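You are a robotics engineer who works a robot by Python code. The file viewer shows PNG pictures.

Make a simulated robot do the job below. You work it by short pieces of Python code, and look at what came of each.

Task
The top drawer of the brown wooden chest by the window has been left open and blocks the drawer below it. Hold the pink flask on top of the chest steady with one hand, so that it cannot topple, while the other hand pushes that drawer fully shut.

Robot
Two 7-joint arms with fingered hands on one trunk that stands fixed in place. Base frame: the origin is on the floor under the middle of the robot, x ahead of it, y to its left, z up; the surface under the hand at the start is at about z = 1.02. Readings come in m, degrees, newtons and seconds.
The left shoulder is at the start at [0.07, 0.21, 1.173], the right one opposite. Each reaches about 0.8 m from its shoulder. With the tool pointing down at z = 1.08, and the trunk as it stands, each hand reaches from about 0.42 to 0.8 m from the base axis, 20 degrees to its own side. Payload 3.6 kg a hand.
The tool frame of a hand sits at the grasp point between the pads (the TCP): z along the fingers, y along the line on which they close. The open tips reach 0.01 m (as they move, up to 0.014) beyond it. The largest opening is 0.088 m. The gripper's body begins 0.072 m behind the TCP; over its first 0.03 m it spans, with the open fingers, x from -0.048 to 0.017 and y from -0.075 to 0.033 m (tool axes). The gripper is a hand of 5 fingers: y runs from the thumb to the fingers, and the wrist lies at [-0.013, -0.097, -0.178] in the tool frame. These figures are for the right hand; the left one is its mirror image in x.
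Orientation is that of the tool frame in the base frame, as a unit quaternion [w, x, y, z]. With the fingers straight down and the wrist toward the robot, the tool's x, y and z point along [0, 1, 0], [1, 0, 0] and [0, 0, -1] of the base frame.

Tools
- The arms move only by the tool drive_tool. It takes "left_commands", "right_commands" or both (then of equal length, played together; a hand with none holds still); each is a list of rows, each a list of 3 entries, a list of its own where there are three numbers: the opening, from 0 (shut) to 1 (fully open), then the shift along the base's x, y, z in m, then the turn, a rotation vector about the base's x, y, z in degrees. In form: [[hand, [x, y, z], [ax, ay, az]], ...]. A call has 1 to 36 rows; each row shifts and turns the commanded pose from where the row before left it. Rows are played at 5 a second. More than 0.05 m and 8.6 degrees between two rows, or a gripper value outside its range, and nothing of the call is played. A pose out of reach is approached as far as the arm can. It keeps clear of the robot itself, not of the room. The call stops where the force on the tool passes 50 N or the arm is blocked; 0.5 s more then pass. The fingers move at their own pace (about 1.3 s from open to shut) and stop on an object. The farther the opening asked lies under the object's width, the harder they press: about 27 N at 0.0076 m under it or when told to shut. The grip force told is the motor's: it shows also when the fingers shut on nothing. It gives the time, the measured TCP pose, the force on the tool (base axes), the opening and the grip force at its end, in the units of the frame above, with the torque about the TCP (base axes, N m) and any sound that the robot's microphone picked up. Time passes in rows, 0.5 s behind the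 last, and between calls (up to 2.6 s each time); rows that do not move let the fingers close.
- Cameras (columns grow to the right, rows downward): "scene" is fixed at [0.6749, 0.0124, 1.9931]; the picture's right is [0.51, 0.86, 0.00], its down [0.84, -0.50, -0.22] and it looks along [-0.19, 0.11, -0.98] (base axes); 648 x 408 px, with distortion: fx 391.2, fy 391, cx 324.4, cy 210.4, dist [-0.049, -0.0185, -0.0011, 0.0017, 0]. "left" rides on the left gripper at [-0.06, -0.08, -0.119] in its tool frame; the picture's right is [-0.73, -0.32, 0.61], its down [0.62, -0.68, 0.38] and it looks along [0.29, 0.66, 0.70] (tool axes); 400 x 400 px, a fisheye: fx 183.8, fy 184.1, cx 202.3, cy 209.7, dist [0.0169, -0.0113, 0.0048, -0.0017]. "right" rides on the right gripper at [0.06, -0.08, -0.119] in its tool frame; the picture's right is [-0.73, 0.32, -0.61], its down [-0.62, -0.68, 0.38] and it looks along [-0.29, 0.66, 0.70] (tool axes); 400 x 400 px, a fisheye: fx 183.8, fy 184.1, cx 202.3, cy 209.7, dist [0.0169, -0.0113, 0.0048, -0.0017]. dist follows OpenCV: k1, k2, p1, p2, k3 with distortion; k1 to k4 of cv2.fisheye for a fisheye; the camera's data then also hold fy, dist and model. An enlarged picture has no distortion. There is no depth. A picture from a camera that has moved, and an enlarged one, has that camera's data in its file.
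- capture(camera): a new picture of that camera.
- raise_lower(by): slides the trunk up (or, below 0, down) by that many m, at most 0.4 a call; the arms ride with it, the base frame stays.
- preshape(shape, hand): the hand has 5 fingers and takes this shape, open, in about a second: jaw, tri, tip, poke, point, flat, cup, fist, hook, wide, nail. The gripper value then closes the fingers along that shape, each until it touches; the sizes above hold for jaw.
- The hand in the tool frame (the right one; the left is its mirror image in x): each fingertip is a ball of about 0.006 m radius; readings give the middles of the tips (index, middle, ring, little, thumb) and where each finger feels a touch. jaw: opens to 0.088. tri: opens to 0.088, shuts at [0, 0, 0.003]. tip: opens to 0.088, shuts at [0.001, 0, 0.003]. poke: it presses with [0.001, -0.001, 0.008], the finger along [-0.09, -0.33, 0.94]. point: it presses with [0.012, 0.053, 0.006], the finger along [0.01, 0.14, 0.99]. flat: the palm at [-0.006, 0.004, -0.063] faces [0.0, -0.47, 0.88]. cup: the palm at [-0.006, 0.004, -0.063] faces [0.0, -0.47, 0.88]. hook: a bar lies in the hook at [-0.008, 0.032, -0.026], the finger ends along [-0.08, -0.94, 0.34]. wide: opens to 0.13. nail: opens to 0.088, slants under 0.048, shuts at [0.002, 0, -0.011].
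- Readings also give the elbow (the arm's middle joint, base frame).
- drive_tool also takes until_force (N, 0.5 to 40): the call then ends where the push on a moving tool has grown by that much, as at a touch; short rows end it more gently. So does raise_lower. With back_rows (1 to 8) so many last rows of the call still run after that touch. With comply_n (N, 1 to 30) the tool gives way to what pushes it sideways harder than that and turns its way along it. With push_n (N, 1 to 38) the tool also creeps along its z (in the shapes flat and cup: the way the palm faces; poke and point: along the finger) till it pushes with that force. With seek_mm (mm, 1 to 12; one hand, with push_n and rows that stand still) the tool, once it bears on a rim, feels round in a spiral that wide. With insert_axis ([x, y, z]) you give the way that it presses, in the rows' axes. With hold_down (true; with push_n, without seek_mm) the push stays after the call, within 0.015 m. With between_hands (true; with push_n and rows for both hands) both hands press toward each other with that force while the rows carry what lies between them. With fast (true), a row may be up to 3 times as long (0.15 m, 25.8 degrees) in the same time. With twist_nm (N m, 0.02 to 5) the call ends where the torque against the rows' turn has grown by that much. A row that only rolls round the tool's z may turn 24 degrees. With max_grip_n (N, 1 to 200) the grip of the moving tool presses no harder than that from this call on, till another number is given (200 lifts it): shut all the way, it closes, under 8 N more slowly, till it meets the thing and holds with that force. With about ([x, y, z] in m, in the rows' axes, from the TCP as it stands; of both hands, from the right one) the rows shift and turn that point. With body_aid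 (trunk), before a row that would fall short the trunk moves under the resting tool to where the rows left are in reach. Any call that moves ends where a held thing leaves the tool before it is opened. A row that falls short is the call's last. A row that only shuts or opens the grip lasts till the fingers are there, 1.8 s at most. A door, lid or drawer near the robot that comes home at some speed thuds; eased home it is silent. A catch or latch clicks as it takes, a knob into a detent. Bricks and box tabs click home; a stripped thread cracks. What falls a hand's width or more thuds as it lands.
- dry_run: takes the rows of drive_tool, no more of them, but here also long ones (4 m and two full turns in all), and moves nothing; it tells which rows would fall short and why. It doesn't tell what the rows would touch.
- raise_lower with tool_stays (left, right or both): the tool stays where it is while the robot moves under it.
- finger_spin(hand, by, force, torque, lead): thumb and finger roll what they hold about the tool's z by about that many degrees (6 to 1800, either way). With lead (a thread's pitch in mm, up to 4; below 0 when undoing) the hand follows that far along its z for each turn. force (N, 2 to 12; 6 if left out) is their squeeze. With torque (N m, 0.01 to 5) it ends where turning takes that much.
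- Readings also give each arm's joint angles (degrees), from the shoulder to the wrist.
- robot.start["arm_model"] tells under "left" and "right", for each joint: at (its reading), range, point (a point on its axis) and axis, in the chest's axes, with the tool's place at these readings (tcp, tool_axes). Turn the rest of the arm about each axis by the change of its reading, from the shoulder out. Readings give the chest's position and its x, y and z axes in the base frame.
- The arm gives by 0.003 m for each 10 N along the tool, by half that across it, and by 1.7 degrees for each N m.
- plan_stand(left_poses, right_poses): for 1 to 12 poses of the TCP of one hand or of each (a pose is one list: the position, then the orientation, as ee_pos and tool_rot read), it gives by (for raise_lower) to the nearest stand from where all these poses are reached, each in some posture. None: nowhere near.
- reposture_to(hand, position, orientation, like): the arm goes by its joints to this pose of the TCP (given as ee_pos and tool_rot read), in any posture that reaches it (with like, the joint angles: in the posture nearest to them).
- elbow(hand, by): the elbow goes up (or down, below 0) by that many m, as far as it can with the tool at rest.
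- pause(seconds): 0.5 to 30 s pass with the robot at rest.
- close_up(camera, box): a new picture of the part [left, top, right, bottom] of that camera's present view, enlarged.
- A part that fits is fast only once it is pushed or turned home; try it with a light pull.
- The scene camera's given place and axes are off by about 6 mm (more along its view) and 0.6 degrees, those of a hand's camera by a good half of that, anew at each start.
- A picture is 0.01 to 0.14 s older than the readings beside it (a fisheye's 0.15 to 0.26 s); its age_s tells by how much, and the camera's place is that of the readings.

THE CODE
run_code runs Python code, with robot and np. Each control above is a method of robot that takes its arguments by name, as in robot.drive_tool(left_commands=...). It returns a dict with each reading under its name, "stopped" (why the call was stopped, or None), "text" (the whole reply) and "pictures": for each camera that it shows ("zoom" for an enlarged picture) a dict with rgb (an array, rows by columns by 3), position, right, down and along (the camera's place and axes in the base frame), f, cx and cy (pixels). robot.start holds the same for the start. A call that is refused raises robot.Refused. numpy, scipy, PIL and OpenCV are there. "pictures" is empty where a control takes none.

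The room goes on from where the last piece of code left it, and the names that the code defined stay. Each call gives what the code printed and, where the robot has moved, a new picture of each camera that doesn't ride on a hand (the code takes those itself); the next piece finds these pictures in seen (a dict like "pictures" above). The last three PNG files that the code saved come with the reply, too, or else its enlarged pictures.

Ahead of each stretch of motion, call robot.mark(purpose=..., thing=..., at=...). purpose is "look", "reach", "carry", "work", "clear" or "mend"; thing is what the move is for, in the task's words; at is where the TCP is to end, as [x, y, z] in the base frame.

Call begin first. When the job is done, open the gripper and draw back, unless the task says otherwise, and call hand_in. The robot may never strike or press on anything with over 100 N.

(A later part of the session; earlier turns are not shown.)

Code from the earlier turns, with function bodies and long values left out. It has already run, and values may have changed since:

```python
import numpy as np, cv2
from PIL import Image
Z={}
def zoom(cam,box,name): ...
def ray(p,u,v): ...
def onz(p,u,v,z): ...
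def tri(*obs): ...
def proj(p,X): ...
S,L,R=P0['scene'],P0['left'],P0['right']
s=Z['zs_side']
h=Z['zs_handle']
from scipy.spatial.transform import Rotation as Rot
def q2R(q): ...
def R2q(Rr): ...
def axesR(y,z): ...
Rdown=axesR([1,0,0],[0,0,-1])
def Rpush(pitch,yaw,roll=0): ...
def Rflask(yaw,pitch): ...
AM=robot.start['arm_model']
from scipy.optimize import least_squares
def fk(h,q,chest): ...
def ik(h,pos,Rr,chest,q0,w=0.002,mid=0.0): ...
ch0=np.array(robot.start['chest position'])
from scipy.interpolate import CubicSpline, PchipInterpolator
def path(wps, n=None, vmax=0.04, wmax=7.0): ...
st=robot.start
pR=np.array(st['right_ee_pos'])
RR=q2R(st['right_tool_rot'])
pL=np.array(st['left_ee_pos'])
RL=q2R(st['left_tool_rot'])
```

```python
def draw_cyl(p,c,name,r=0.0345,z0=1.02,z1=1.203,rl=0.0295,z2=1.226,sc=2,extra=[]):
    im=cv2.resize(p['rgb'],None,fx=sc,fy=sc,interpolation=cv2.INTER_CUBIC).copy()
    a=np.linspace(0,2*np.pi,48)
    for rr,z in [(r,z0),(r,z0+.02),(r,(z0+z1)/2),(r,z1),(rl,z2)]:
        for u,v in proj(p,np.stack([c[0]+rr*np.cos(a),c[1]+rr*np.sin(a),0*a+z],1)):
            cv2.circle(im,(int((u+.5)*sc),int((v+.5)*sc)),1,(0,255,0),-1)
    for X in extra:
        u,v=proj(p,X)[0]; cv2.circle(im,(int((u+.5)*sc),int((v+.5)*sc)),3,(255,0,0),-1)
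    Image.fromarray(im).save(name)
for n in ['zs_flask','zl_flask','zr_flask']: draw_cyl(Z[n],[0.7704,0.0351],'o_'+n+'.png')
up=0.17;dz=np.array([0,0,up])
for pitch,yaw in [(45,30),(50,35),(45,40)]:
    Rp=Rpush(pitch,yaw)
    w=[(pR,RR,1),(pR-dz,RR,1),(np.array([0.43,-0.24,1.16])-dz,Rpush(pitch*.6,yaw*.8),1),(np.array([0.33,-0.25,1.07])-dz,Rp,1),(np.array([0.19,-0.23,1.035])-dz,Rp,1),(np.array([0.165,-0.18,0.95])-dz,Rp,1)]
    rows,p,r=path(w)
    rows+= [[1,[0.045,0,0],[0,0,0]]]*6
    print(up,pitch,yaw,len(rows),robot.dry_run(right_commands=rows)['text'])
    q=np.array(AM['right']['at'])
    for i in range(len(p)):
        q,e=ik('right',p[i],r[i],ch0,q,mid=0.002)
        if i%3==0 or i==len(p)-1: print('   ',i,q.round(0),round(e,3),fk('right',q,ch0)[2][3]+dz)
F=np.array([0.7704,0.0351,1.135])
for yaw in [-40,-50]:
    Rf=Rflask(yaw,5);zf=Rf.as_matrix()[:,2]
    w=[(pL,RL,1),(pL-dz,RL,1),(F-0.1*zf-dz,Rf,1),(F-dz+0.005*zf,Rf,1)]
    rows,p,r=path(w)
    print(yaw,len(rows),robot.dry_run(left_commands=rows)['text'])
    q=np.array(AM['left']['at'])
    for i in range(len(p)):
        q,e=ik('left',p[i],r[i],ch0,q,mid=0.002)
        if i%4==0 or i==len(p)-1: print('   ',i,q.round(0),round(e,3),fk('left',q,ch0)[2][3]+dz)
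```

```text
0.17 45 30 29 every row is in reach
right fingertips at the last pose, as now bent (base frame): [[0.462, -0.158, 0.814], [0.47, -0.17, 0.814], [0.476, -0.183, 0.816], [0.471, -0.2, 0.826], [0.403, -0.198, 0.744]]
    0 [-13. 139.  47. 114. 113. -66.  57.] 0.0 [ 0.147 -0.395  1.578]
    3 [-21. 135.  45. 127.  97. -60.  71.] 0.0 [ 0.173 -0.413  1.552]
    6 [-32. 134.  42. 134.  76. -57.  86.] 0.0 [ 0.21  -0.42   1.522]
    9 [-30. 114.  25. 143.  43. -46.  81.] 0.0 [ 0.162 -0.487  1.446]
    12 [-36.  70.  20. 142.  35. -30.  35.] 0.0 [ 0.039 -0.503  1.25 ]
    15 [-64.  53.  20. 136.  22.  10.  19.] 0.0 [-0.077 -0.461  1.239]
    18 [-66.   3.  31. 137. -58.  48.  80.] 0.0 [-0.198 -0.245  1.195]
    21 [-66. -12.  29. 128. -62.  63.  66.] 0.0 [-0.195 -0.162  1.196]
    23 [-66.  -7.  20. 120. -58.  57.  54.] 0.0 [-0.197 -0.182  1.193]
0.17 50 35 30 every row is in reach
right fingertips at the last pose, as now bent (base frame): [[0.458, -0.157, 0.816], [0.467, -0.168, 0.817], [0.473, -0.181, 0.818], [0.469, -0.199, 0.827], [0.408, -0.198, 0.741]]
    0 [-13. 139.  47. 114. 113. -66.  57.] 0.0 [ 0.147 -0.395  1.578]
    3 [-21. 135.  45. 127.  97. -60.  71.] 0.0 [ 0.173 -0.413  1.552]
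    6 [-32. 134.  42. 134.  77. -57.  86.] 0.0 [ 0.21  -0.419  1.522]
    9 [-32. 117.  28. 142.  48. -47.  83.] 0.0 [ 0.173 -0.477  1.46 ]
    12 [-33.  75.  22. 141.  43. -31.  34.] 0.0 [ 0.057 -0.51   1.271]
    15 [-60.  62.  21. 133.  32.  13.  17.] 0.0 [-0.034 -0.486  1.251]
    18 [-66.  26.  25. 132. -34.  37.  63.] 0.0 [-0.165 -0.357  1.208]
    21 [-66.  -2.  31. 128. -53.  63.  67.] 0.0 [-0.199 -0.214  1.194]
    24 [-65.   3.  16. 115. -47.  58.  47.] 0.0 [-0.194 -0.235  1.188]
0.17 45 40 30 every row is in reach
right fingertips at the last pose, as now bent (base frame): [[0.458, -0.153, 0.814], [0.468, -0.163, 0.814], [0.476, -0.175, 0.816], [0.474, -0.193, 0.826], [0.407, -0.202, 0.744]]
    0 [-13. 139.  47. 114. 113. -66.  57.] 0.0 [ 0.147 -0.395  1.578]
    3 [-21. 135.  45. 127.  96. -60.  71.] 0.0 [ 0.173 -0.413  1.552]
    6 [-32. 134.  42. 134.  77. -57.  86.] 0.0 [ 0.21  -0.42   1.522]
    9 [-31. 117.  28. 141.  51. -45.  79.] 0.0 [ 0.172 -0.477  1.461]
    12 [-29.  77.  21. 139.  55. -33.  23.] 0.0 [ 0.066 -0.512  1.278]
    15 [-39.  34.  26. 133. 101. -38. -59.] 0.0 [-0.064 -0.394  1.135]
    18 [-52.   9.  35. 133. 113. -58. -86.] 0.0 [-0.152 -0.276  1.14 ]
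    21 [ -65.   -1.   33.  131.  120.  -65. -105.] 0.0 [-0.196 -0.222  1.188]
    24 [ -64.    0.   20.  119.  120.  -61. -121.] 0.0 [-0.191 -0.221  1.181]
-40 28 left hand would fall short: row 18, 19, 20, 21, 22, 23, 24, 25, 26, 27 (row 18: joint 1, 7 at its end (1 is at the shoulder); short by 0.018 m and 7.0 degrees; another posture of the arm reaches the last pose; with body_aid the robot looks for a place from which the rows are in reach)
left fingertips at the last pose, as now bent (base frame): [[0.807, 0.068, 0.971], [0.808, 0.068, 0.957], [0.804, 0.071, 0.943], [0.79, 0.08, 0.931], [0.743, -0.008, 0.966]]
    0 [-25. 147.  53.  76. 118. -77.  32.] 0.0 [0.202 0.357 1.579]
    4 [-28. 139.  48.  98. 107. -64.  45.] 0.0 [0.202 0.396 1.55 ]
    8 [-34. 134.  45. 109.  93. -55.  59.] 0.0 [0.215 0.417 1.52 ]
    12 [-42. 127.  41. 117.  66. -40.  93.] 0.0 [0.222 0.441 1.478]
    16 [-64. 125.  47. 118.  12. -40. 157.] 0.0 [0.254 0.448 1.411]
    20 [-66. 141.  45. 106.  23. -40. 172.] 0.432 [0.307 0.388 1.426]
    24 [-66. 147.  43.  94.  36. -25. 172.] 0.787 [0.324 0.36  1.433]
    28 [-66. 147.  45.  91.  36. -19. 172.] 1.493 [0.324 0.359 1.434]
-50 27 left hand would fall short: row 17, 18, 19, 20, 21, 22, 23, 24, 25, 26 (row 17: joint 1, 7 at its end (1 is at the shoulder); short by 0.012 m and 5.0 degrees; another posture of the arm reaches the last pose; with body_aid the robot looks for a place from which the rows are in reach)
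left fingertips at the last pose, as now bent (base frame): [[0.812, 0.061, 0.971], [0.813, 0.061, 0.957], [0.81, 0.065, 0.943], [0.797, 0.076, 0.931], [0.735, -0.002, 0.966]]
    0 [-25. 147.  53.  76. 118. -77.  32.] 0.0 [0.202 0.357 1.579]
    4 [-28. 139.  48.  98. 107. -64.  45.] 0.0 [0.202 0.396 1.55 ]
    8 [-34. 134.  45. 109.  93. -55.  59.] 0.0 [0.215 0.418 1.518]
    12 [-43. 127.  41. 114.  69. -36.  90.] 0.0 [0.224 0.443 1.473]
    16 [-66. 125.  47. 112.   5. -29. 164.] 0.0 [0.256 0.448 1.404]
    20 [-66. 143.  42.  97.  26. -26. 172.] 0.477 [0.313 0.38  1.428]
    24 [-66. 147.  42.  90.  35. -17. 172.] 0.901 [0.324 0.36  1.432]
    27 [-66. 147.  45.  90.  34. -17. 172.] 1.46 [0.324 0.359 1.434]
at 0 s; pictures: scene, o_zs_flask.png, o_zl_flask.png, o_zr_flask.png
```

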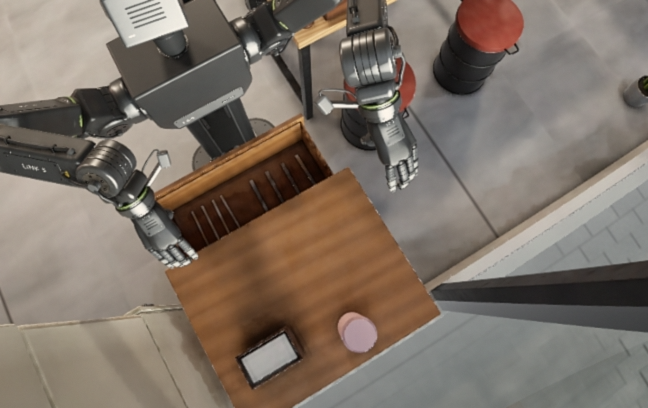

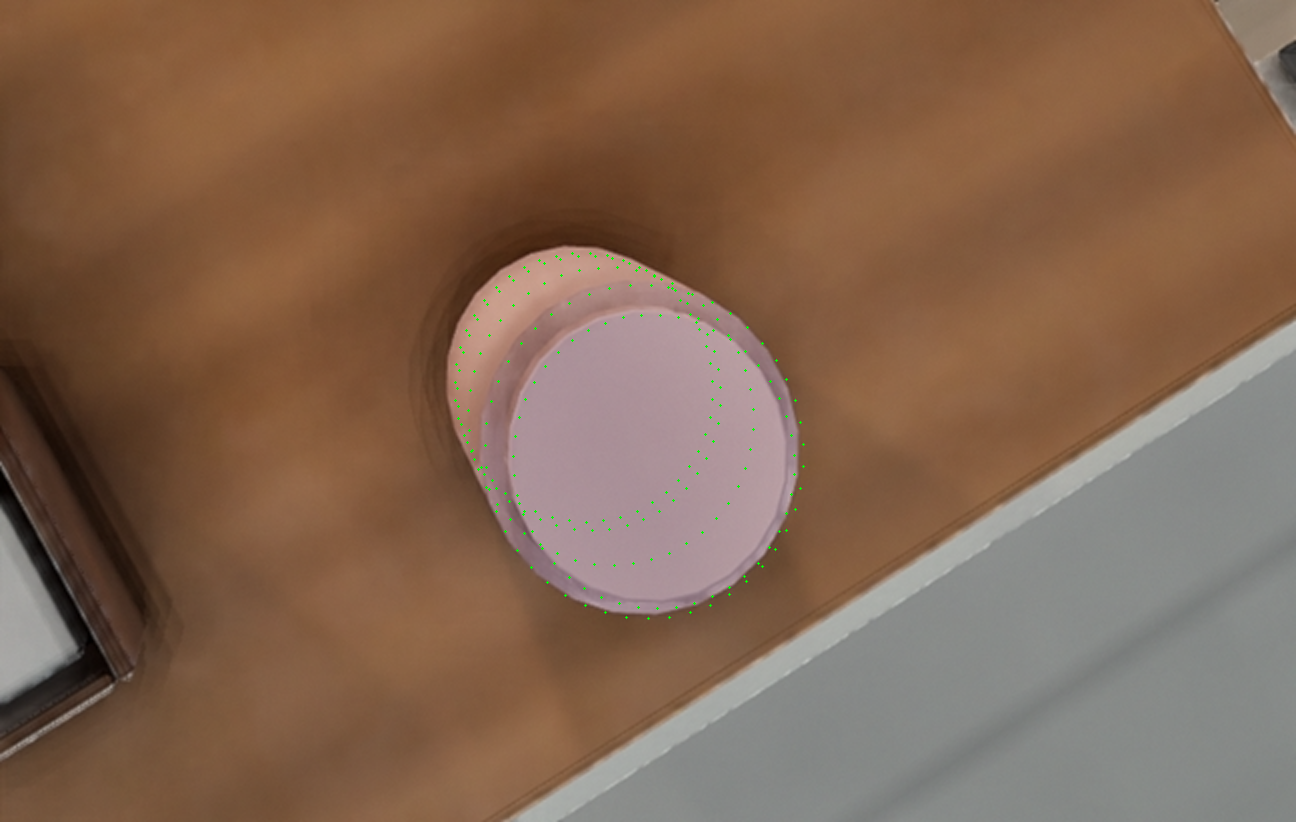

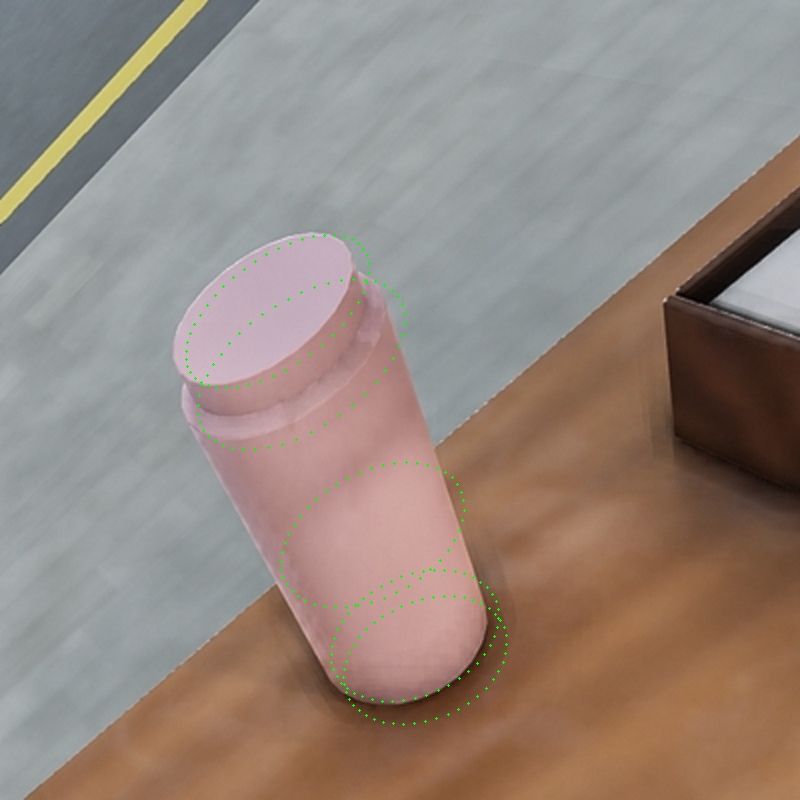

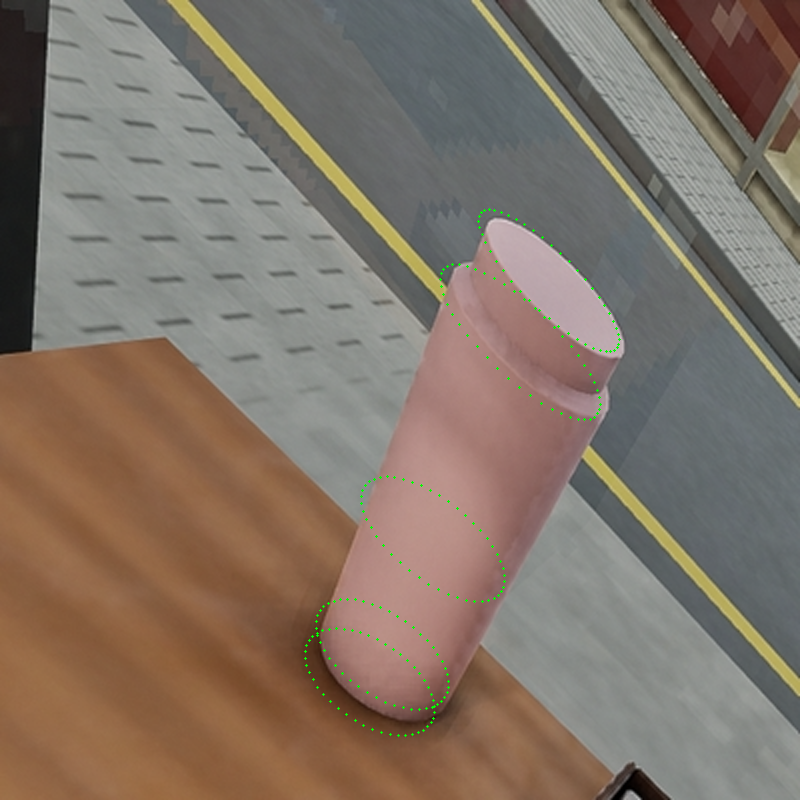

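```python
ch1=ch0+dz
Rf=Rflask(-45,5);zf=Rf.as_matrix()[:,2]
# left posture after the trunk's rise
q=np.array(AM['left']['at'])
for k in np.linspace(0,1,8): q,e=ik('left',pL,RL,ch0+k*dz,q,mid=0.002)
qs=q;print('start',qs.round(0))
qg,e=ik('left',F,Rf,ch1,np.array([50,20,0,50,0,0,0.]),mid=0.01);print('grasp',qg.round(0),e,fk('left',qg,ch1)[2][3])
for pre in [F-0.11*zf+[0,0,.01],F-0.17*zf+[0,0,.03]]:
  for seed in [[30,30,0,80,0,0,0.],[20,50,30,80,60,-20,0.],[20,50,-30,80,60,-20,0.]]:
    qp,e=ik('left',pre,Rf,ch1,np.array(seed),mid=0.002);print('pre',pre,qp.round(0),round(e,4),fk('left',qp,ch1)[2][3])
    print('    ',[fk('left',qs+(qp-qs)*k,ch1)[0].round(2).tolist() for k in np.linspace(0,1,9)])
print(robot.plan_stand(left_poses=[list(F)+R2q(Rf)],right_poses=[[0.19,-0.23,1.035]+R2q(Rpush(50,35))])['text'])
```

```text
start [-32. 136.  46. 105.  99. -59.  53.]
grasp [ 41. -10.  -8.  55. -22. -11. 107.] 0.00015482777066603342 [0.29  0.154 1.133]
pre [0.693 0.113 1.155] [ 23. -12.   6.  89.  15. -29.  59.] 0.0 [0.217 0.149 1.079]
     [[0.54, 0.21, 1.34], [0.55, 0.34, 1.37], [0.55, 0.45, 1.36], [0.54, 0.52, 1.3], [0.54, 0.54, 1.22], [0.57, 0.5, 1.14], [0.61, 0.41, 1.09], [0.66, 0.27, 1.09], [0.69, 0.11, 1.15]]
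pre [0.693 0.113 1.155] [ 24. -17.  11.  89.  19. -30.  50.] 0.0 [0.218 0.126 1.085]
     [[0.54, 0.21, 1.34], [0.55, 0.34, 1.38], [0.55, 0.45, 1.36], [0.54, 0.52, 1.31], [0.54, 0.54, 1.23], [0.57, 0.51, 1.15], [0.61, 0.41, 1.09], [0.66, 0.27, 1.09], [0.69, 0.11, 1.15]]
pre [0.693 0.113 1.155] [ 23. -12.   6.  89.  16. -29.  59.] 0.0 [0.217 0.148 1.079]
     [[0.54, 0.21, 1.34], [0.55, 0.34, 1.37], [0.55, 0.45, 1.36], [0.54, 0.52, 1.3], [0.54, 0.54, 1.22], [0.57, 0.5, 1.14], [0.61, 0.41, 1.09], [0.66, 0.27, 1.09], [0.69, 0.11, 1.15]]
pre [0.651 0.155 1.18 ] [ 18.  -7.   6. 103.  18. -38.  63.] 0.0 [0.192 0.176 1.061]
     [[0.54, 0.21, 1.34], [0.55, 0.32, 1.36], [0.54, 0.42, 1.34], [0.53, 0.48, 1.29], [0.54, 0.49, 1.23], [0.55, 0.46, 1.16], [0.59, 0.39, 1.13], [0.62, 0.28, 1.13], [0.65, 0.15, 1.18]]
pre [0.651 0.155 1.18 ] [ 18. -11.  10. 103.  20. -39.  56.] 0.0 [0.194 0.155 1.065]
     [[0.54, 0.21, 1.34], [0.55, 0.33, 1.36], [0.54, 0.42, 1.35], [0.53, 0.48, 1.3], [0.53, 0.5, 1.23], [0.55, 0.46, 1.17], [0.58, 0.39, 1.13], [0.62, 0.28, 1.13], [0.65, 0.15, 1.18]]
pre [0.651 0.155 1.18 ] [ 18.  -6.   5. 103.  18. -37.  65.] 0.0 [0.192 0.181 1.061]
     [[0.54, 0.21, 1.34], [0.55, 0.32, 1.36], [0.54, 0.42, 1.34], [0.53, 0.48, 1.29], [0.54, 0.49, 1.23], [0.55, 0.46, 1.16], [0.59, 0.39, 1.13], [0.62, 0.28, 1.13], [0.65, 0.15, 1.18]]
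by: 0.1
at 0 s; pictures: scene
```

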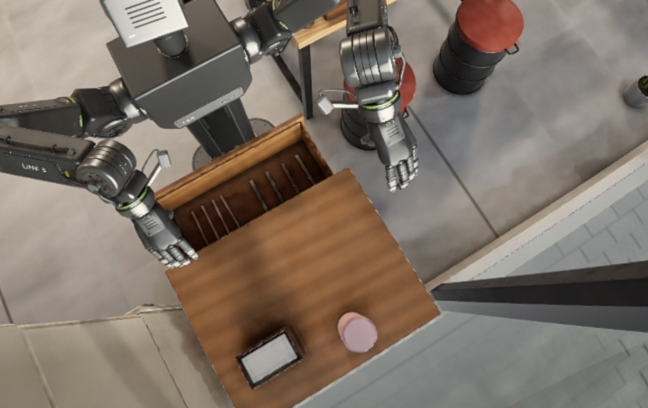

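```python
def ik_j2(h,pos,Rr,chest,q0,j2):
    rg=np.array(AM[h]['range'])
    def f(q):
        p,A,_=fk(h,q,chest)
        return np.r_[(p-pos)*10,Rot.from_matrix(A@Rr.as_matrix().T).as_rotvec(),np.radians(q[1]-j2)]
    s=least_squares(f,np.clip(q0,rg[:,0]+.1,rg[:,1]-.1),bounds=(rg[:,0],rg[:,1]))
    return s.x,np.linalg.norm(s.fun)
def dev(qs,qp,h='left'):
    T=np.array([fk(h,qs+(qp-qs)*k,ch1)[0] for k in np.linspace(0,1,21)])
    d=T[-1]-T[0];d/=np.linalg.norm(d);e=(T-T[0])-np.outer((T-T[0])@d,d)
    return round(np.linalg.norm(e,axis=1).max(),3),round(T[:,2].min(),3),round(T[:,0].max(),3)
rng=np.random.default_rng(0)
rg=np.array(AM['left']['range'])
for name,pos,Rr in [('grasp',F,Rf),('pre',F-0.11*zf+[0,0,.01],Rf),('pre2',F-0.17*zf+[0,0,.04],Rflask(-50,15))]:
  print(name,pos)
  for j2 in [0,10,20,30,40,50,60]:
    found=[]
    for k in range(10):
        q,e=ik_j2('left',pos,Rr,ch1,rng.uniform(rg[:,0],rg[:,1])*.7,j2)
        if e<1e-3 and not any(np.abs(q-f).max()<3 for f in found): found.append(q)
    for q in found: print('  ',q.round(0),fk('left',q,ch1)[2][3],dev(qs,q))
```

```text
grasp [0.77  0.035 1.135]
   [ 44.   0. -28.  55. 141.  17. -35.] [0.302 0.196 1.139] (np.float64(0.346), np.float64(1.101), np.float64(0.77))
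   [ 44.  -0. -28.  55. -39. -17. 145.] [0.302 0.196 1.139] (np.float64(0.47), np.float64(1.04), np.float64(0.771))
   [ 53.  10. -55.  55. 140.  26.  -6.] [0.325 0.239 1.17 ] (np.float64(0.339), np.float64(1.098), np.float64(0.77))
pre [0.693 0.113 1.155]
   [ 24.   0.  -7.  89.   4. -26.  86.] [0.22  0.206 1.073] (np.float64(0.355), np.float64(1.087), np.float64(0.693))
   [ 26.  10. -18.  89.  -8. -27. 111.] [0.228 0.254 1.082] (np.float64(0.359), np.float64(1.093), np.float64(0.693))
   [ 31.  20. -31.  89. -18. -29. 135.] [0.242 0.3   1.103] (np.float64(0.364), np.float64(1.1), np.float64(0.693))
   [ 31.  20. -31.  89. 162.  29. -45.] [0.242 0.3   1.103] (np.float64(0.228), np.float64(1.154), np.float64(0.693))
   [ 40.  30. -49.  89. 155.  34. -21.] [0.263 0.344 1.143] (np.float64(0.225), np.float64(1.155), np.float64(0.693))
   [ 40.  30. -49.  89. -25. -34. 159.] [0.263 0.344 1.143] (np.float64(0.374), np.float64(1.107), np.float64(0.693))
pre2 [0.651 0.155 1.19 ]
   [  22.   -0.    3.  105. -162.   51. -115.] [0.215 0.211 1.07 ] (np.float64(0.293), np.float64(1.19), np.float64(0.651))
   [ 22.   0.   3. 105.  18. -51.  65.] [0.215 0.211 1.07 ] (np.float64(0.301), np.float64(1.133), np.float64(0.651))
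   [  23.   10.   -5.  105. -162.   48. -102.] [0.214 0.26  1.075] (np.float64(0.287), np.float64(1.19), np.float64(0.651))
   [ 23.  10.  -5. 105.  18. -48.  78.] [0.214 0.26  1.075] (np.float64(0.294), np.float64(1.137), np.float64(0.651))
   [ 24.  20. -14. 105.  16. -45.  92.] [0.217 0.308 1.09 ] (np.float64(0.29), np.float64(1.143), np.float64(0.651))
   [ 28.  30. -24. 105.  12. -42. 107.] [0.223 0.353 1.116] (np.float64(0.289), np.float64(1.151), np.float64(0.651))
   [ 35.  40. -38. 105.   8. -40. 126.] [0.233 0.393 1.156] (np.float64(0.294), np.float64(1.159), np.float64(0.651))
   [ 111.   40. -142.  105.  -17.  -47. -144.] [0.31  0.393 1.409] (np.float64(0.405), np.float64(1.133), np.float64(0.657))
   [ 53.  50. -63. 105.  -0. -39. 151.] [0.251 0.428 1.222] (np.float64(0.309), np.float64(1.167), np.float64(0.651))
at 0 s; pictures: none, as the robot has not moved
```

```python
robot.mark(purpose='reach',thing='pink flask and top drawer',at=[float(x) for x in pL])
r=robot.raise_lower(by=0.17,tool_stays='both')
print(r['text'])
cur=r
```

```text
time: 3.0
left_ee_pos: [0.5362, 0.2135, 1.3429]
left_tool_rot: [-0.001, 0.708, 0.707, -0.001]
left_ft_force: [-0.1, -0.4, 0.8]
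left_torque: [0.0, -0.01, 0.01]
left_gripper_width: 0.0878
left_gripper_force: 0.1
left_shape: jaw
left_fingertips: [[-0.0056, 0.0488, 0.0019], [0.0089, 0.0505, 0.0026], [0.0227, 0.0505, 0.0001], [0.0353, 0.0488, -0.0155], [-0.0002, -0.05, 0.0008]]
left_joint angles: [-30.0, 136.4, 44.5, 105.6, 99.9, -58.2, 52.6]
left_elbow: [0.2071, 0.4034, 1.5364]
right_ee_pos: [0.4431, -0.1683, 1.2463]
right_tool_rot: [-0.001, 0.707, 0.707, -0.001]
right_ft_force: [0.3, -0.1, 0.3]
right_torque: [-0.01, 0.0, -0.03]
right_gripper_width: 0.0877
right_gripper_force: 0.1
right_shape: jaw
right_fingertips: [[0.0052, 0.0492, 0.0015], [-0.0085, 0.0499, 0.003], [-0.0228, 0.05, 0.0003], [-0.0369, 0.0485, -0.0154], [0.0005, -0.05, 0.0009]]
right_joint angles: [-23.0, 141.2, 32.1, 134.1, 81.0, -47.3, 86.8]
right_elbow: [0.1895, -0.3894, 1.5602]
trunk travel left (down, up): [-0.878, 0.062]
chest position: [0.0031, -0.001, 1.3413]
chest axes: [[1.0, 0.0, -0.0023], [0.0, 1.0, -0.0002], [0.0023, 0.0002, 1.0]]
at 3 s; pictures: scene
```

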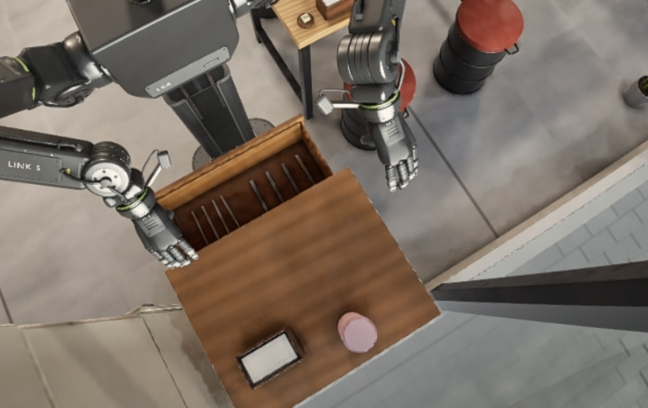

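```python
ch1=np.array(cur['chest position']);qs=np.array(cur['left_joint angles'])
for yaw in [-45,-55]:
 for back,hz,pit in [(0.11,0.01,5),(0.13,0.02,5),(0.15,0.02,0),(0.15,0.03,8)]:
  Rr=Rflask(yaw,pit);pos=F-back*Rflask(yaw,0).as_matrix()[:,2]+[0,0,hz]
  for j2 in [30,38,45]:
    q,e=ik_j2('left',pos,Rr,ch1,np.array([40,30,-49,89,155,34,-21.]),j2)
    if e<1e-3: print(yaw,back,pos,q.round(0),fk('left',q,ch1)[2][3],[float(x) for x in dev(qs,q)])
```

```text
-45 0.11 [0.693 0.113 1.145] [ 40.  30. -50.  88. 153.  34. -19.] [0.262 0.343 1.141] [0.23, 1.145, 0.693]
-45 0.13 [0.678 0.127 1.155] [ 34.  30. -41.  93. 158.  33. -29.] [0.242 0.346 1.125] [0.21, 1.155, 0.678]
-45 0.13 [0.678 0.127 1.155] [ 46.  38. -61.  93. 153.  39.  -9.] [0.265 0.378 1.172] [0.212, 1.155, 0.678]
-45 0.15 [0.664 0.141 1.155] [ 28.  30. -36.  95. 150.  28. -23.] [0.22  0.348 1.111] [0.202, 1.155, 0.664]
-45 0.15 [0.664 0.141 1.155] [ 37.  38. -53.  95. 145.  35.  -4.] [0.241 0.38  1.149] [0.205, 1.155, 0.664]
-45 0.15 [0.664 0.141 1.165] [ 38.  38. -48.  99. 164.  38. -27.] [0.243 0.381 1.152] [0.188, 1.165, 0.664]
-45 0.15 [0.664 0.141 1.165] [ 54.  45. -71.  99. 159.  43.  -6.] [0.267 0.407 1.21 ] [0.193, 1.165, 0.664]
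-55 0.11 [0.707 0.125 1.145] [ 54.  38. -70.  80. 145.  21.   8.] [0.287 0.377 1.199] [0.252, 1.145, 0.707]
-55 0.13 [0.696 0.142 1.155] [ 44.  38. -53.  85. 161.  18. -18.] [0.262 0.38  1.17 ] [0.223, 1.155, 0.696]
-55 0.15 [0.684 0.158 1.155] [ 38.  38. -46.  86. 148.  14.  -7.] [0.243 0.382 1.153] [0.222, 1.155, 0.684]
-55 0.15 [0.684 0.158 1.155] [ 53.  45. -72.  86. 130.  23.  27.] [0.266 0.407 1.208] [0.244, 1.155, 0.684]
at 3 s; pictures: none, as the robot has not moved
```

```python
Rr=Rflask(-45,7);pos=F-0.15*Rflask(-45,0).as_matrix()[:,2]+[0,0,0.028]
q,e=ik_j2('left',pos,Rr,ch1,np.array([40,30,-49,89,155,34,-21.]),42);print(q,e,dev(qs,q))
robot.mark(purpose='reach',thing='pink flask',at=[float(x) for x in F])
try:
    cur=robot.reposture_to(hand='left',position=pos.tolist(),orientation=R2q(Rr),like=q.tolist())
    print(cur['text'])
    L1=robot.capture(camera='left')['pictures']['left']
    draw_cyl(L1,F,'L1.png',z0=1.025)
except robot.Refused as ex: print('refused',ex)
```

```text
[ 44.817  42.    -59.523  98.712 158.912  40.11  -13.614] 1.7150066191777897e-12 (np.float64(0.192), np.float64(1.163), np.float64(0.664))
time: 6.7
left_ee_pos: [0.665, 0.1406, 1.163]
left_tool_rot: [0.611, 0.285, 0.693, -0.254]
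left_ft_force: [-0.7, 0.4, 1.2]
left_torque: [0.0, -0.01, 0.0]
left_gripper_width: 0.0879
left_gripper_force: 0.1
left_shape: jaw
left_fingertips: [[-0.0056, 0.0488, 0.0019], [0.0089, 0.0505, 0.0026], [0.0227, 0.0505, 0.0001], [0.0353, 0.0488, -0.0155], [-0.0002, -0.05, 0.0008]]
left_joint angles: [50.7, 44.2, -67.7, 99.3, 157.9, 42.4, -6.9]
left_elbow: [0.2623, 0.4052, 1.1987]
right_ee_pos: [0.4428, -0.1683, 1.2455]
right_tool_rot: [-0.001, 0.707, 0.707, -0.001]
right_ft_force: [-0.1, -0.9, -0.4]
right_torque: [0.03, -0.01, -0.02]
right_gripper_width: 0.0877
right_gripper_force: 0.2
right_shape: jaw
right_fingertips: [[0.0052, 0.0492, 0.0015], [-0.0085, 0.0499, 0.003], [-0.0228, 0.05, 0.0003], [-0.0369, 0.0485, -0.0154], [0.0005, -0.05, 0.0009]]
right_joint angles: [-22.8, 141.4, 31.7, 134.2, 80.9, -46.9, 87.0]
right_elbow: [0.188, -0.3881, 1.5632]
trunk travel left (down, up): [-0.878, 0.062]
chest position: [0.0036, -0.0009, 1.342]
chest axes: [[1.0, 0.0, -0.0025], [0.0, 1.0, -0.0001], [0.0025, 0.0001, 1.0]]
at 7 s; pictures: scene, L1.png
```

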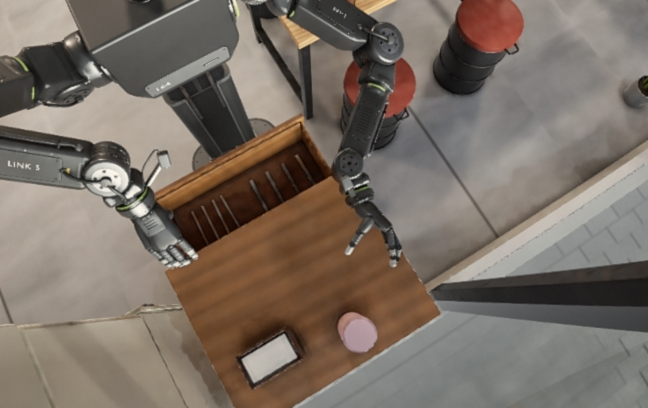

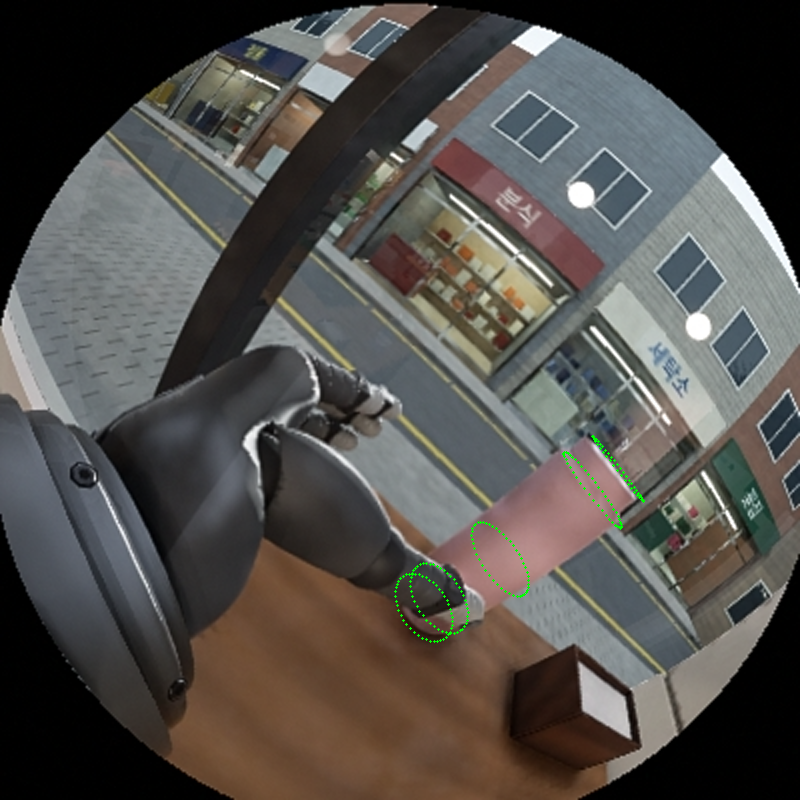

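```python
def tips(cur,h):
    return q2R(cur[h+'_tool_rot']).apply(np.array(cur[h+'_fingertips']))+np.array(cur[h+'_ee_pos'])
T=tips(cur,'left');print(T)
p=zoom('left',[185,205,335,330],'zl1');draw_cyl(p,F,'o_zl1.png',z0=1.025,extra=T)
p=zoom('scene',[320,225,420,360],'zs1');draw_cyl(p,F,'o_zs1.png',z0=1.025,extra=T)
p=zoom('right',[95,40,200,145],'zr1');draw_cyl(p,F,'o_zr1.png',z0=1.025,extra=T)
```

```text
[[0.701 0.173 1.168]
 [0.702 0.175 1.154]
 [0.699 0.178 1.14 ]
 [0.685 0.189 1.13 ]
 [0.63  0.105 1.163]]
zl1 (400, 400, 3) {'position': array([0.531, 0.164, 1.237]), 'right': array([ 0.263, -0.716,  0.647]), 'down': array([-0.269, -0.699, -0.663]), 'along': array([ 0.927,  0.001, -0.376]), 'f': 338.6, 'cx': 37.0, 'cy': 40.9, 'age_s': 0.199}
zs1 (411, 648, 3) {'position': array([0.675, 0.012, 1.993]), 'right': array([0.513, 0.859, 0.   ]), 'down': array([ 0.838, -0.5  , -0.219]), 'along': array([-0.188,  0.112, -0.976]), 'f': 1173.9, 'cx': 185.8, 'cy': -43.8, 'age_s': 0.099}
zr1 (400, 400, 3) {'position': array([ 0.365, -0.11 ,  1.366]), 'right': array([ 0.322, -0.726,  0.607]), 'down': array([-0.683, -0.622, -0.382]), 'along': array([ 0.655, -0.292, -0.697]), 'f': 327.6, 'cx': 366.4, 'cy': 519.7, 'age_s': 0.222}
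at 7 s; pictures: o_zs1.png, zr1.png, o_zr1.png
```

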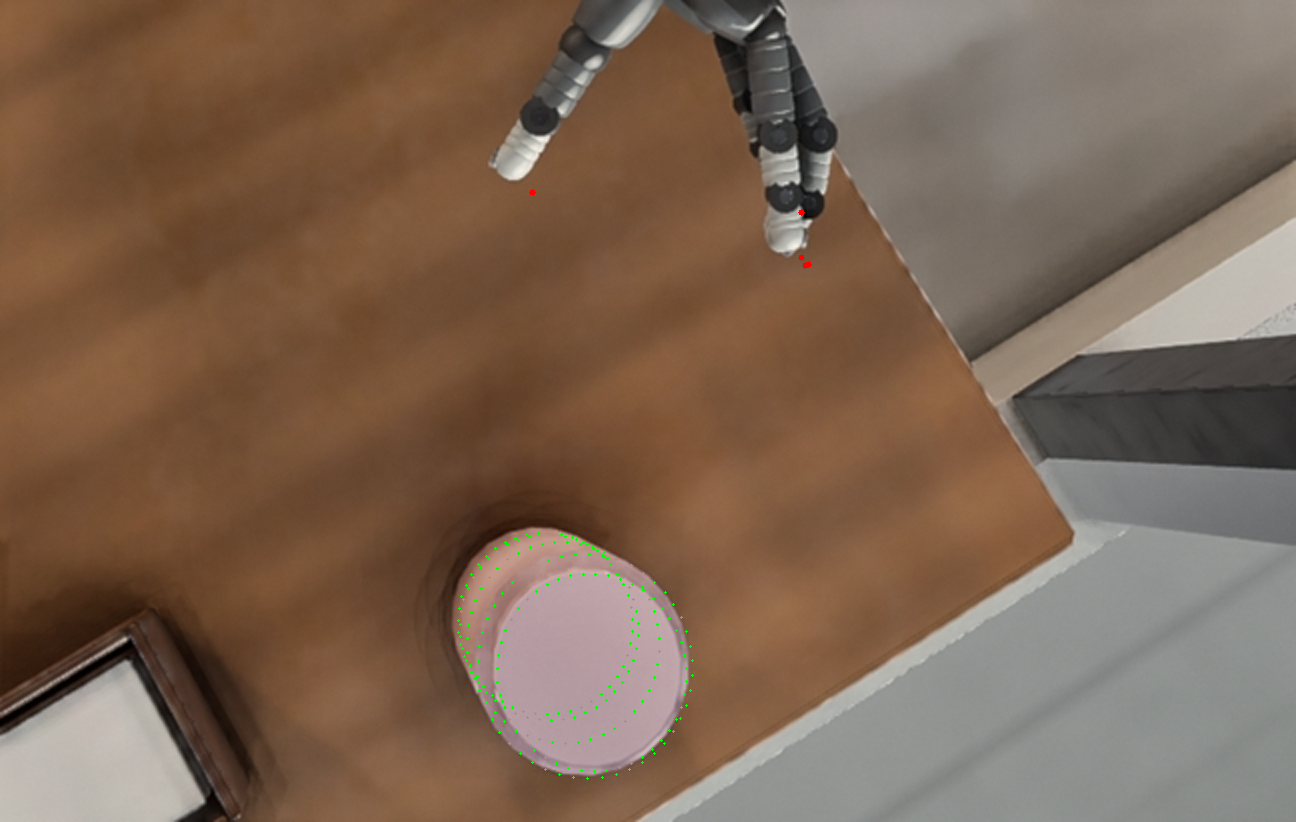

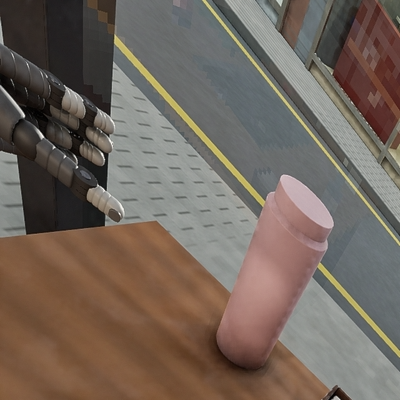

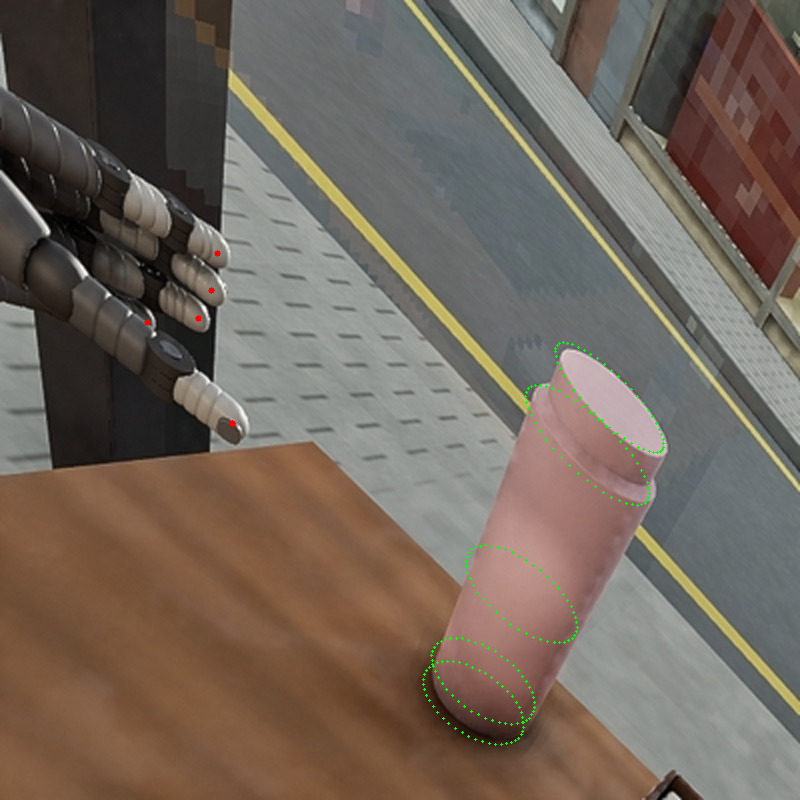

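View /workdir/runs/start0/o_zl1.png

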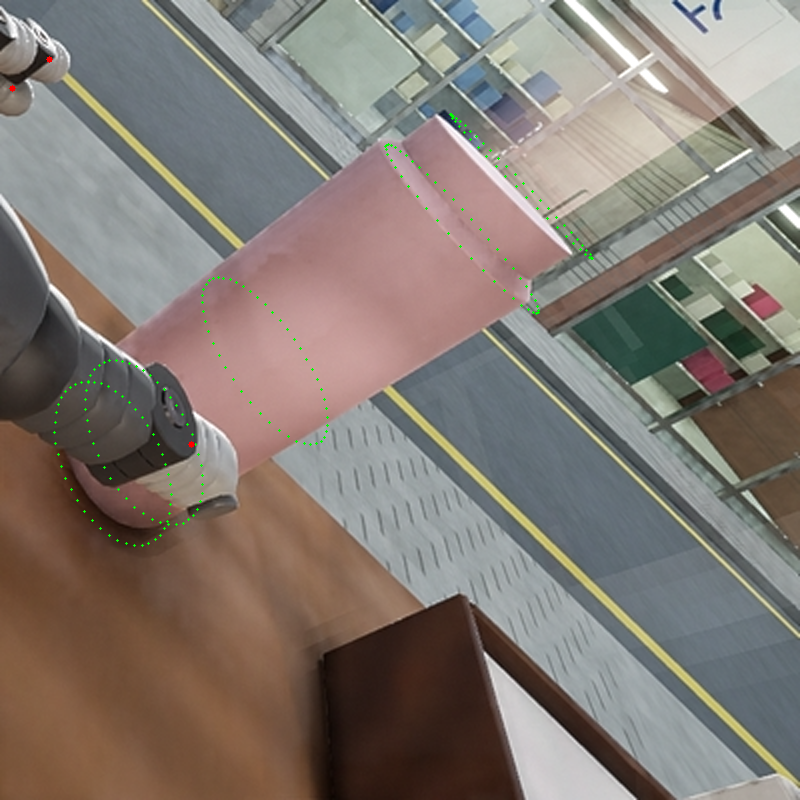

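```python
h2=lambda u,v:((u+.5)/2-.5,(v+.5)/2-.5)
Ltool0=(np.array(st['left_ee_pos']),q2R(st['left_tool_rot']));Ltool1=(np.array(cur['left_ee_pos']),q2R(cur['left_tool_rot']))
def adj(p,d):
    # d: rotvec, shift in the camera's own axes
    A=np.stack([p['right'],p['down'],p['along']],1);B=A@Rot.from_rotvec(d[:3]).as_matrix()
    q=dict(p);q['right'],q['down'],q['along']=B.T;q['position']=np.array(p['position'])+A@d[3:];return q
cam={'zs_flask':0,'zs1':0,'zs_dr':0,'zs_dl':0,'S':0,'zl1':1,'zl_flask':1,'L':1,'zr1':2,'zr_flask':2,'zr_drawer':2,'R':2}
Z['S'],Z['L'],Z['R']=S,L,R
sil={'zl1':[(383,141),(240,247),(120,345),(528,300),(385,388),(242,472)],
     'zl_flask':[(192,428),(275,585),(330,682),(388,305),(437,445),(486,600)],
     'zr1':[(533,392),(462,587),(436,665),(655,497),(587,630)],
     'zr_flask':[(447,285),(358,525),(324,620),(607,415),(585,448),(482,645)]}
lidc={'zl1':(506,182),'zl_flask':(263,309),'zr1':(613,402),'zr_flask':(555,288),'zs_flask':(648,453),'zs1':(587,666)}
TR=tips(st,'right')
tp=[('zs1',T[4],h2(513,163)),('zs1',T[0],h2(785,234)),('zr1',T[4],h2(231,424)),('zr1',T[0],h2(214,252)),('zr1',T[1],h2(211,290)),('zr1',T[2],h2(195,317)),
    ('zl1',T[4],h2(208,474)),('zl1',T[0],h2(51,61)),('zl1',T[1],h2(14,96)),('zs_dr',TR[0],(311,302))]
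def res(x):
    c=x[:2];r=x[2];zt=x[3];D=x[4:22].reshape(3,6);corner=x[22:25];out=[]
    P={n:adj(Z[n],D[k]) for n,k in cam.items()}
    for n,pts in sil.items():
        for uv in pts:
            o,d=ray(P[n],*h2(*uv));nn=np.cross(d,[0,0,1]);nn/=np.linalg.norm(nn)
            out.append((abs((np.r_[c,0]-o)@nn)-r)/0.0006)
    def pe(n,X,uv,s):
        o,d=ray(P[n],*uv);v=X-o;out.extend((v-d*(v@d))/s)
    for n,uv in lidc.items(): pe(n,np.r_[c,zt],h2(*uv),0.0012)
    for n,X,uv in tp: pe(n,X,uv,0.0015)
    pe('zs1',corner,h2(1075,540),0.002);pe('zr1',corner,h2(314,441),0.002);pe('L',corner,(225,192),0.003)
    for k,(sr,stt) in enumerate([(.6,.006),(.35,.0035),(.35,.0035)]):
        out.extend(D[k,:3]/np.radians(sr));out.extend(D[k,3:]/stt)
    return np.array(out)
s=least_squares(res,np.r_[0.775,0.035,0.0345,1.225,np.zeros(18),0.86,0.235,1.02],x_scale=0.01)
np.set_printoptions(precision=4)
print(s.x[:4],s.x[22:],s.cost);D=s.x[4:22].reshape(3,6);print(np.degrees(D[:,:3]),D[:,3:])
print(np.sqrt(np.diag(np.linalg.inv(s.jac.T@s.jac)))[:4]);print(s.fun.round(1))
A={n:adj(Z[n],D[k]) for n,k in cam.items()}
zt=s.x[24]
print('top near corners',onz(A['zs_dl'],490,232,zt),onz(A['zs_dr'],216,346,zt),onz(A['L'],302.5,319.5,zt))
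print('drawer corner',[ (onz(A['zs_dl'],331,48,z),onz(A['zr_drawer'],283,294,z)) for z in (.98,1.0)])
print(tri((A['zs_dr'],303,162),(A['zr_drawer'],261,166)),tri((A['zs_dr'],394,112),(A['zr_drawer'],194,143)),tri((A['zs_dr'],488,64),(A['zr_drawer'],113,108)))
```

```text
[0.7818 0.0351 0.0352 1.2221] [0.867  0.2366 1.0228] 24.061620753301064
[[-0.457   0.3313 -0.2376]
 [-0.1202  0.1338  0.0988]
 [ 0.0536 -0.2672  0.2298]] [[ 0.001   0.0033 -0.0055]
 [-0.0019 -0.0024  0.0011]
 [ 0.0007  0.      0.0021]]
[0.0012 0.0008 0.0002 0.001 ]
[-1.5  0.8 -2.1 -1.3 -0.5 -1.6 -0.5  1.5  0.8 -0.7  1.2  0.8  0.3  0.7 -1.2 -0.4  2.6 -0.3  0.9  0.7  0.9 -1.5  0.4  0.4  0.9 -0.5  0.1  0.9 -0.4  0.7 -1.4
  0.4  0.5 -0.9  0.5 -0.1 -0.1 -0.   0.1 -0.   0.  -0.1  0.1  0.   0.3  0.1  0.  -0.3  0.3 -0.1 -0.2 -0.  -0.4 -0.5  0.3 -0.4 -0.2 -0.2 -0.4  1.   1.3  0.2
 -0.  -1.1 -0.1  0.2 -0.4  0.4 -0.1 -0.3  0.1 -0.   0.3  0.1  0.1 -0.1  0.  -0.1 -0.4 -0.1 -0.8  0.6 -0.4  0.2  0.5 -0.9 -0.3  0.4  0.3 -0.6 -0.7  0.3  0.2
 -0.8  0.7  0.2  0.   0.6]
top near corners [0.4346 0.2369 1.0228] [ 0.4301 -0.295   1.0228] [0.4313 0.2361 1.0228]
drawer corner [(array([0.2206, 0.2167, 0.98  ]), array([ 0.2146, -0.2709,  0.98  ])), (array([0.2296, 0.2126, 1.    ]), array([ 0.2225, -0.2626,  1.    ]))]
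(array([ 0.2651, -0.202 ,  0.8375]), [0.0009, 0.0009]) (array([ 0.2677, -0.1016,  0.8456]), [0.0012, 0.0012]) (array([0.2768, 0.0005, 0.8615]), [0.0011, 0.0011])
at 7 s; pictures: none, as the robot has not moved
```

```python
C=np.array([0.7818,0.0351,1.135])
Rg=Rflask(-45,2);zg=Rflask(-45,0).as_matrix()[:,2]
G=C+0.004*zg
Rp=Rpush(50,35)
PRE=np.array([0.172,-0.15,0.93])
def plans(cur):
    pL=np.array(cur['left_ee_pos']);RL=q2R(cur['left_tool_rot']);pR=np.array(cur['right_ee_pos']);RR=q2R(cur['right_tool_rot'])
    rr,p,r=path([(pR,RR,0),(np.array([0.43,-0.24,1.16]),Rpush(30,28),0),(np.array([0.33,-0.25,1.08]),Rp,0),(np.array([0.21,-0.23,1.055]),Rp,0),(np.array([0.172,-0.19,1.02]),Rp,0),(PRE,Rp,0)])
    lr,pl,rl=path([(pL,RL,1),(G-0.07*zg+[0,0,0.003],Rg,1),(G,Rg,1)],n=len(rr))
    return lr,rr,pl,p
lr,rr,pl,p=plans(cur)
print(len(rr));print(np.c_[pl,p])
print(robot.dry_run(left_commands=lr,right_commands=rr)['text'])
print(robot.dry_run(right_commands=rr+[[0,[0.04,0,0],[0,0,0]]]*7)['text'])
```

```text
19
[[ 0.665   0.1406  1.163   0.4428 -0.1683  1.2455]
 [ 0.6678  0.1385  1.1616  0.4428 -0.1748  1.2424]
 [ 0.6733  0.1343  1.1588  0.4424 -0.1871  1.2351]
 [ 0.6805  0.1286  1.1553  0.4413 -0.2017  1.2236]
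 [ 0.6876  0.1229  1.152   0.4396 -0.2145  1.2101]
 [ 0.6947  0.1171  1.149   0.4372 -0.2253  1.195 ]
 [ 0.7017  0.1112  1.1462  0.4341 -0.2337  1.1786]
 [ 0.7087  0.1053  1.1438  0.4303 -0.2397  1.1613]
 [ 0.7157  0.0992  1.1417  0.4157 -0.244   1.1388]
 [ 0.7227  0.093   1.14    0.3842 -0.2476  1.1112]
 [ 0.7296  0.0868  1.1387  0.3469 -0.2497  1.0875]
 [ 0.7365  0.0805  1.1379  0.3122 -0.2494  1.075 ]
 [ 0.7433  0.0741  1.1372  0.2732 -0.2451  1.0684]
 [ 0.7501  0.0676  1.1366  0.2349 -0.2376  1.0623]
 [ 0.7569  0.0609  1.1361  0.2043 -0.2272  1.0523]
 [ 0.7636  0.0542  1.1357  0.1775 -0.2026  1.0329]
 [ 0.7703  0.0473  1.1353  0.172  -0.1815  1.0075]
 [ 0.777   0.0404  1.1351  0.172  -0.165   0.9754]
 [ 0.7821  0.035   1.135   0.172  -0.1544  0.9461]
 [ 0.7846  0.0323  1.135   0.172  -0.15    0.93  ]]
every row is in reach
left fingertips at the last pose, as now bent (base frame): [[0.82, 0.066, 1.14], [0.821, 0.066, 1.126], [0.819, 0.069, 1.112], [0.806, 0.079, 1.1], [0.749, -0.003, 1.135]]
right fingertips at the last pose, as now bent (base frame): [[0.195, -0.128, 0.968], [0.204, -0.139, 0.968], [0.21, -0.151, 0.97], [0.207, -0.17, 0.979], [0.145, -0.169, 0.893]]
every row is in reach
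right fingertips at the last pose, as now bent (base frame): [[0.475, -0.128, 0.968], [0.484, -0.139, 0.968], [0.49, -0.151, 0.97], [0.487, -0.17, 0.979], [0.425, -0.169, 0.893]]
at 7 s; pictures: scene
```

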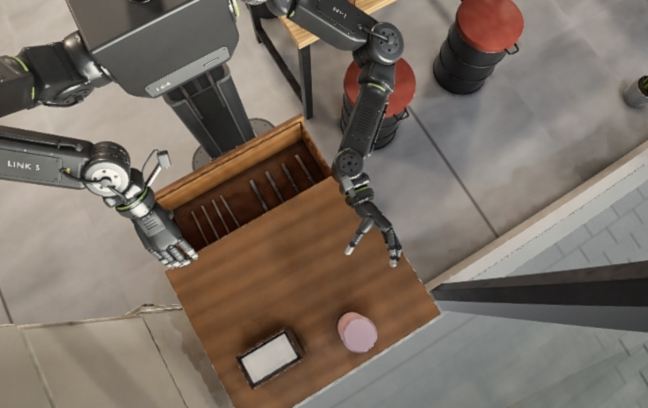

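```python
robot.mark(purpose='reach',thing='pink flask (left hand) and top drawer (right hand)',at=PRE.tolist())
cur=robot.preshape(shape='fist',hand='right')
print(cur['right_fingertips'],cur['right_gripper_width'])
pL=np.array(cur['left_ee_pos']);RL=q2R(cur['left_tool_rot']);pR=np.array(cur['right_ee_pos']);RR=q2R(cur['right_tool_rot'])
rr,p,r=path([(pR,RR,0),(np.array([0.43,-0.24,1.16]),Rpush(30,28),0),(np.array([0.33,-0.25,1.08]),Rp,0),(np.array([0.21,-0.23,1.058]),Rp,0),(np.array([0.172,-0.19,1.025]),Rp,0),(PRE,Rp,0)],n=22)
lr,pl,rl=path([(pL,RL,1),(C-0.045*zg,Rg,1)],n=len(rr))
d=robot.dry_run(left_commands=lr,right_commands=rr)['text'];print(d)
if d.startswith('every row'):
    cur=robot.drive_tool(left_commands=lr,right_commands=rr);print(cur['text'])
    R2=robot.capture(camera='right')['pictures']['right']
    Image.fromarray(R2['rgb']).resize((800,800),Image.LANCZOS).save('R2.png')
    T=tips(cur,'left')
    p=adj(zoom('scene',[310,260,410,360],'zs2'),D[0]);draw_cyl(p,C,'o_zs2.png',r=.0352,z0=1.023,z1=1.2,rl=.03,z2=1.222,extra=T)
```

```text
[[0.0046, -0.0046, -0.0463], [-0.0079, -0.0064, -0.0453], [-0.0215, -0.0092, -0.0484], [-0.0318, -0.0097, -0.0514], [0.0177, 0.0184, -0.0169]] 0.0
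every row is in reach
left fingertips at the last pose, as now bent (base frame): [[0.786, 0.101, 1.14], [0.787, 0.101, 1.126], [0.784, 0.104, 1.112], [0.771, 0.114, 1.099], [0.715, 0.032, 1.134]]
right fingertips at the last pose, as now bent (base frame): [[0.136, -0.169, 0.958], [0.143, -0.18, 0.956], [0.148, -0.192, 0.955], [0.152, -0.203, 0.957], [0.159, -0.137, 0.956]]
time: 14.3
left_ee_pos: [0.7503, 0.0682, 1.1362]
left_tool_rot: [0.644, 0.278, 0.663, -0.264]
left_ft_force: [0.5, 0.0, 0.3]
left_torque: [0.0, 0.01, -0.01]
left_gripper_width: 0.0879
left_gripper_force: 0.0
left_shape: jaw
left_fingertips: [[-0.0056, 0.0488, 0.0019], [0.0089, 0.0505, 0.0026], [0.0227, 0.0505, 0.0001], [0.0353, 0.0488, -0.0155], [-0.0002, -0.05, 0.0008]]
left_joint angles: [52.3, 19.6, -63.3, 65.2, 137.5, 30.7, 6.1]
left_elbow: [0.3166, 0.2907, 1.1728]
right_ee_pos: [0.1701, -0.1524, 0.9312]
right_tool_rot: [0.196, 0.419, 0.803, 0.376]
right_ft_force: [-1.1, 0.0, 0.2]
right_torque: [-0.03, -0.04, 0.03]
right_gripper_width: 0.0
right_gripper_force: 0.0
right_shape: fist
right_fingertips: [[0.0058, -0.0035, -0.0485], [-0.0081, -0.0061, -0.048], [-0.0215, -0.0081, -0.0515], [-0.0306, -0.0078, -0.0561], [0.0158, 0.0154, -0.0162]]
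right_joint angles: [3.0, 63.5, -104.2, 112.7, -113.8, -72.6, 130.9]
right_elbow: [0.0703, -0.4717, 1.1776]
left joints allow a turn about the tool's z of: [60.0, -10.0]
right joints allow a turn about the tool's z of: [150.0, -140.0]
trunk travel left (down, up): [-0.878, 0.062]
chest position: [0.0031, -0.001, 1.3417]
chest axes: [[1.0, 0.0, -0.0019], [0.0, 1.0, 0.0007], [0.0019, -0.0007, 1.0]]
zs2 (411, 648, 3) {'position': array([0.6749, 0.0124, 1.9931]), 'right': array([0.5126, 0.8587, 0.    ]), 'down': array([ 0.8378, -0.5001, -0.2192]), 'along': array([-0.1883,  0.1124, -0.9757]), 'f': 1580.5, 'cx': 179.1, 'cy': -200.8, 'age_s': 0.086}
at 14 s; pictures: scene, R2.png, zs2.png, o_zs2.png
```

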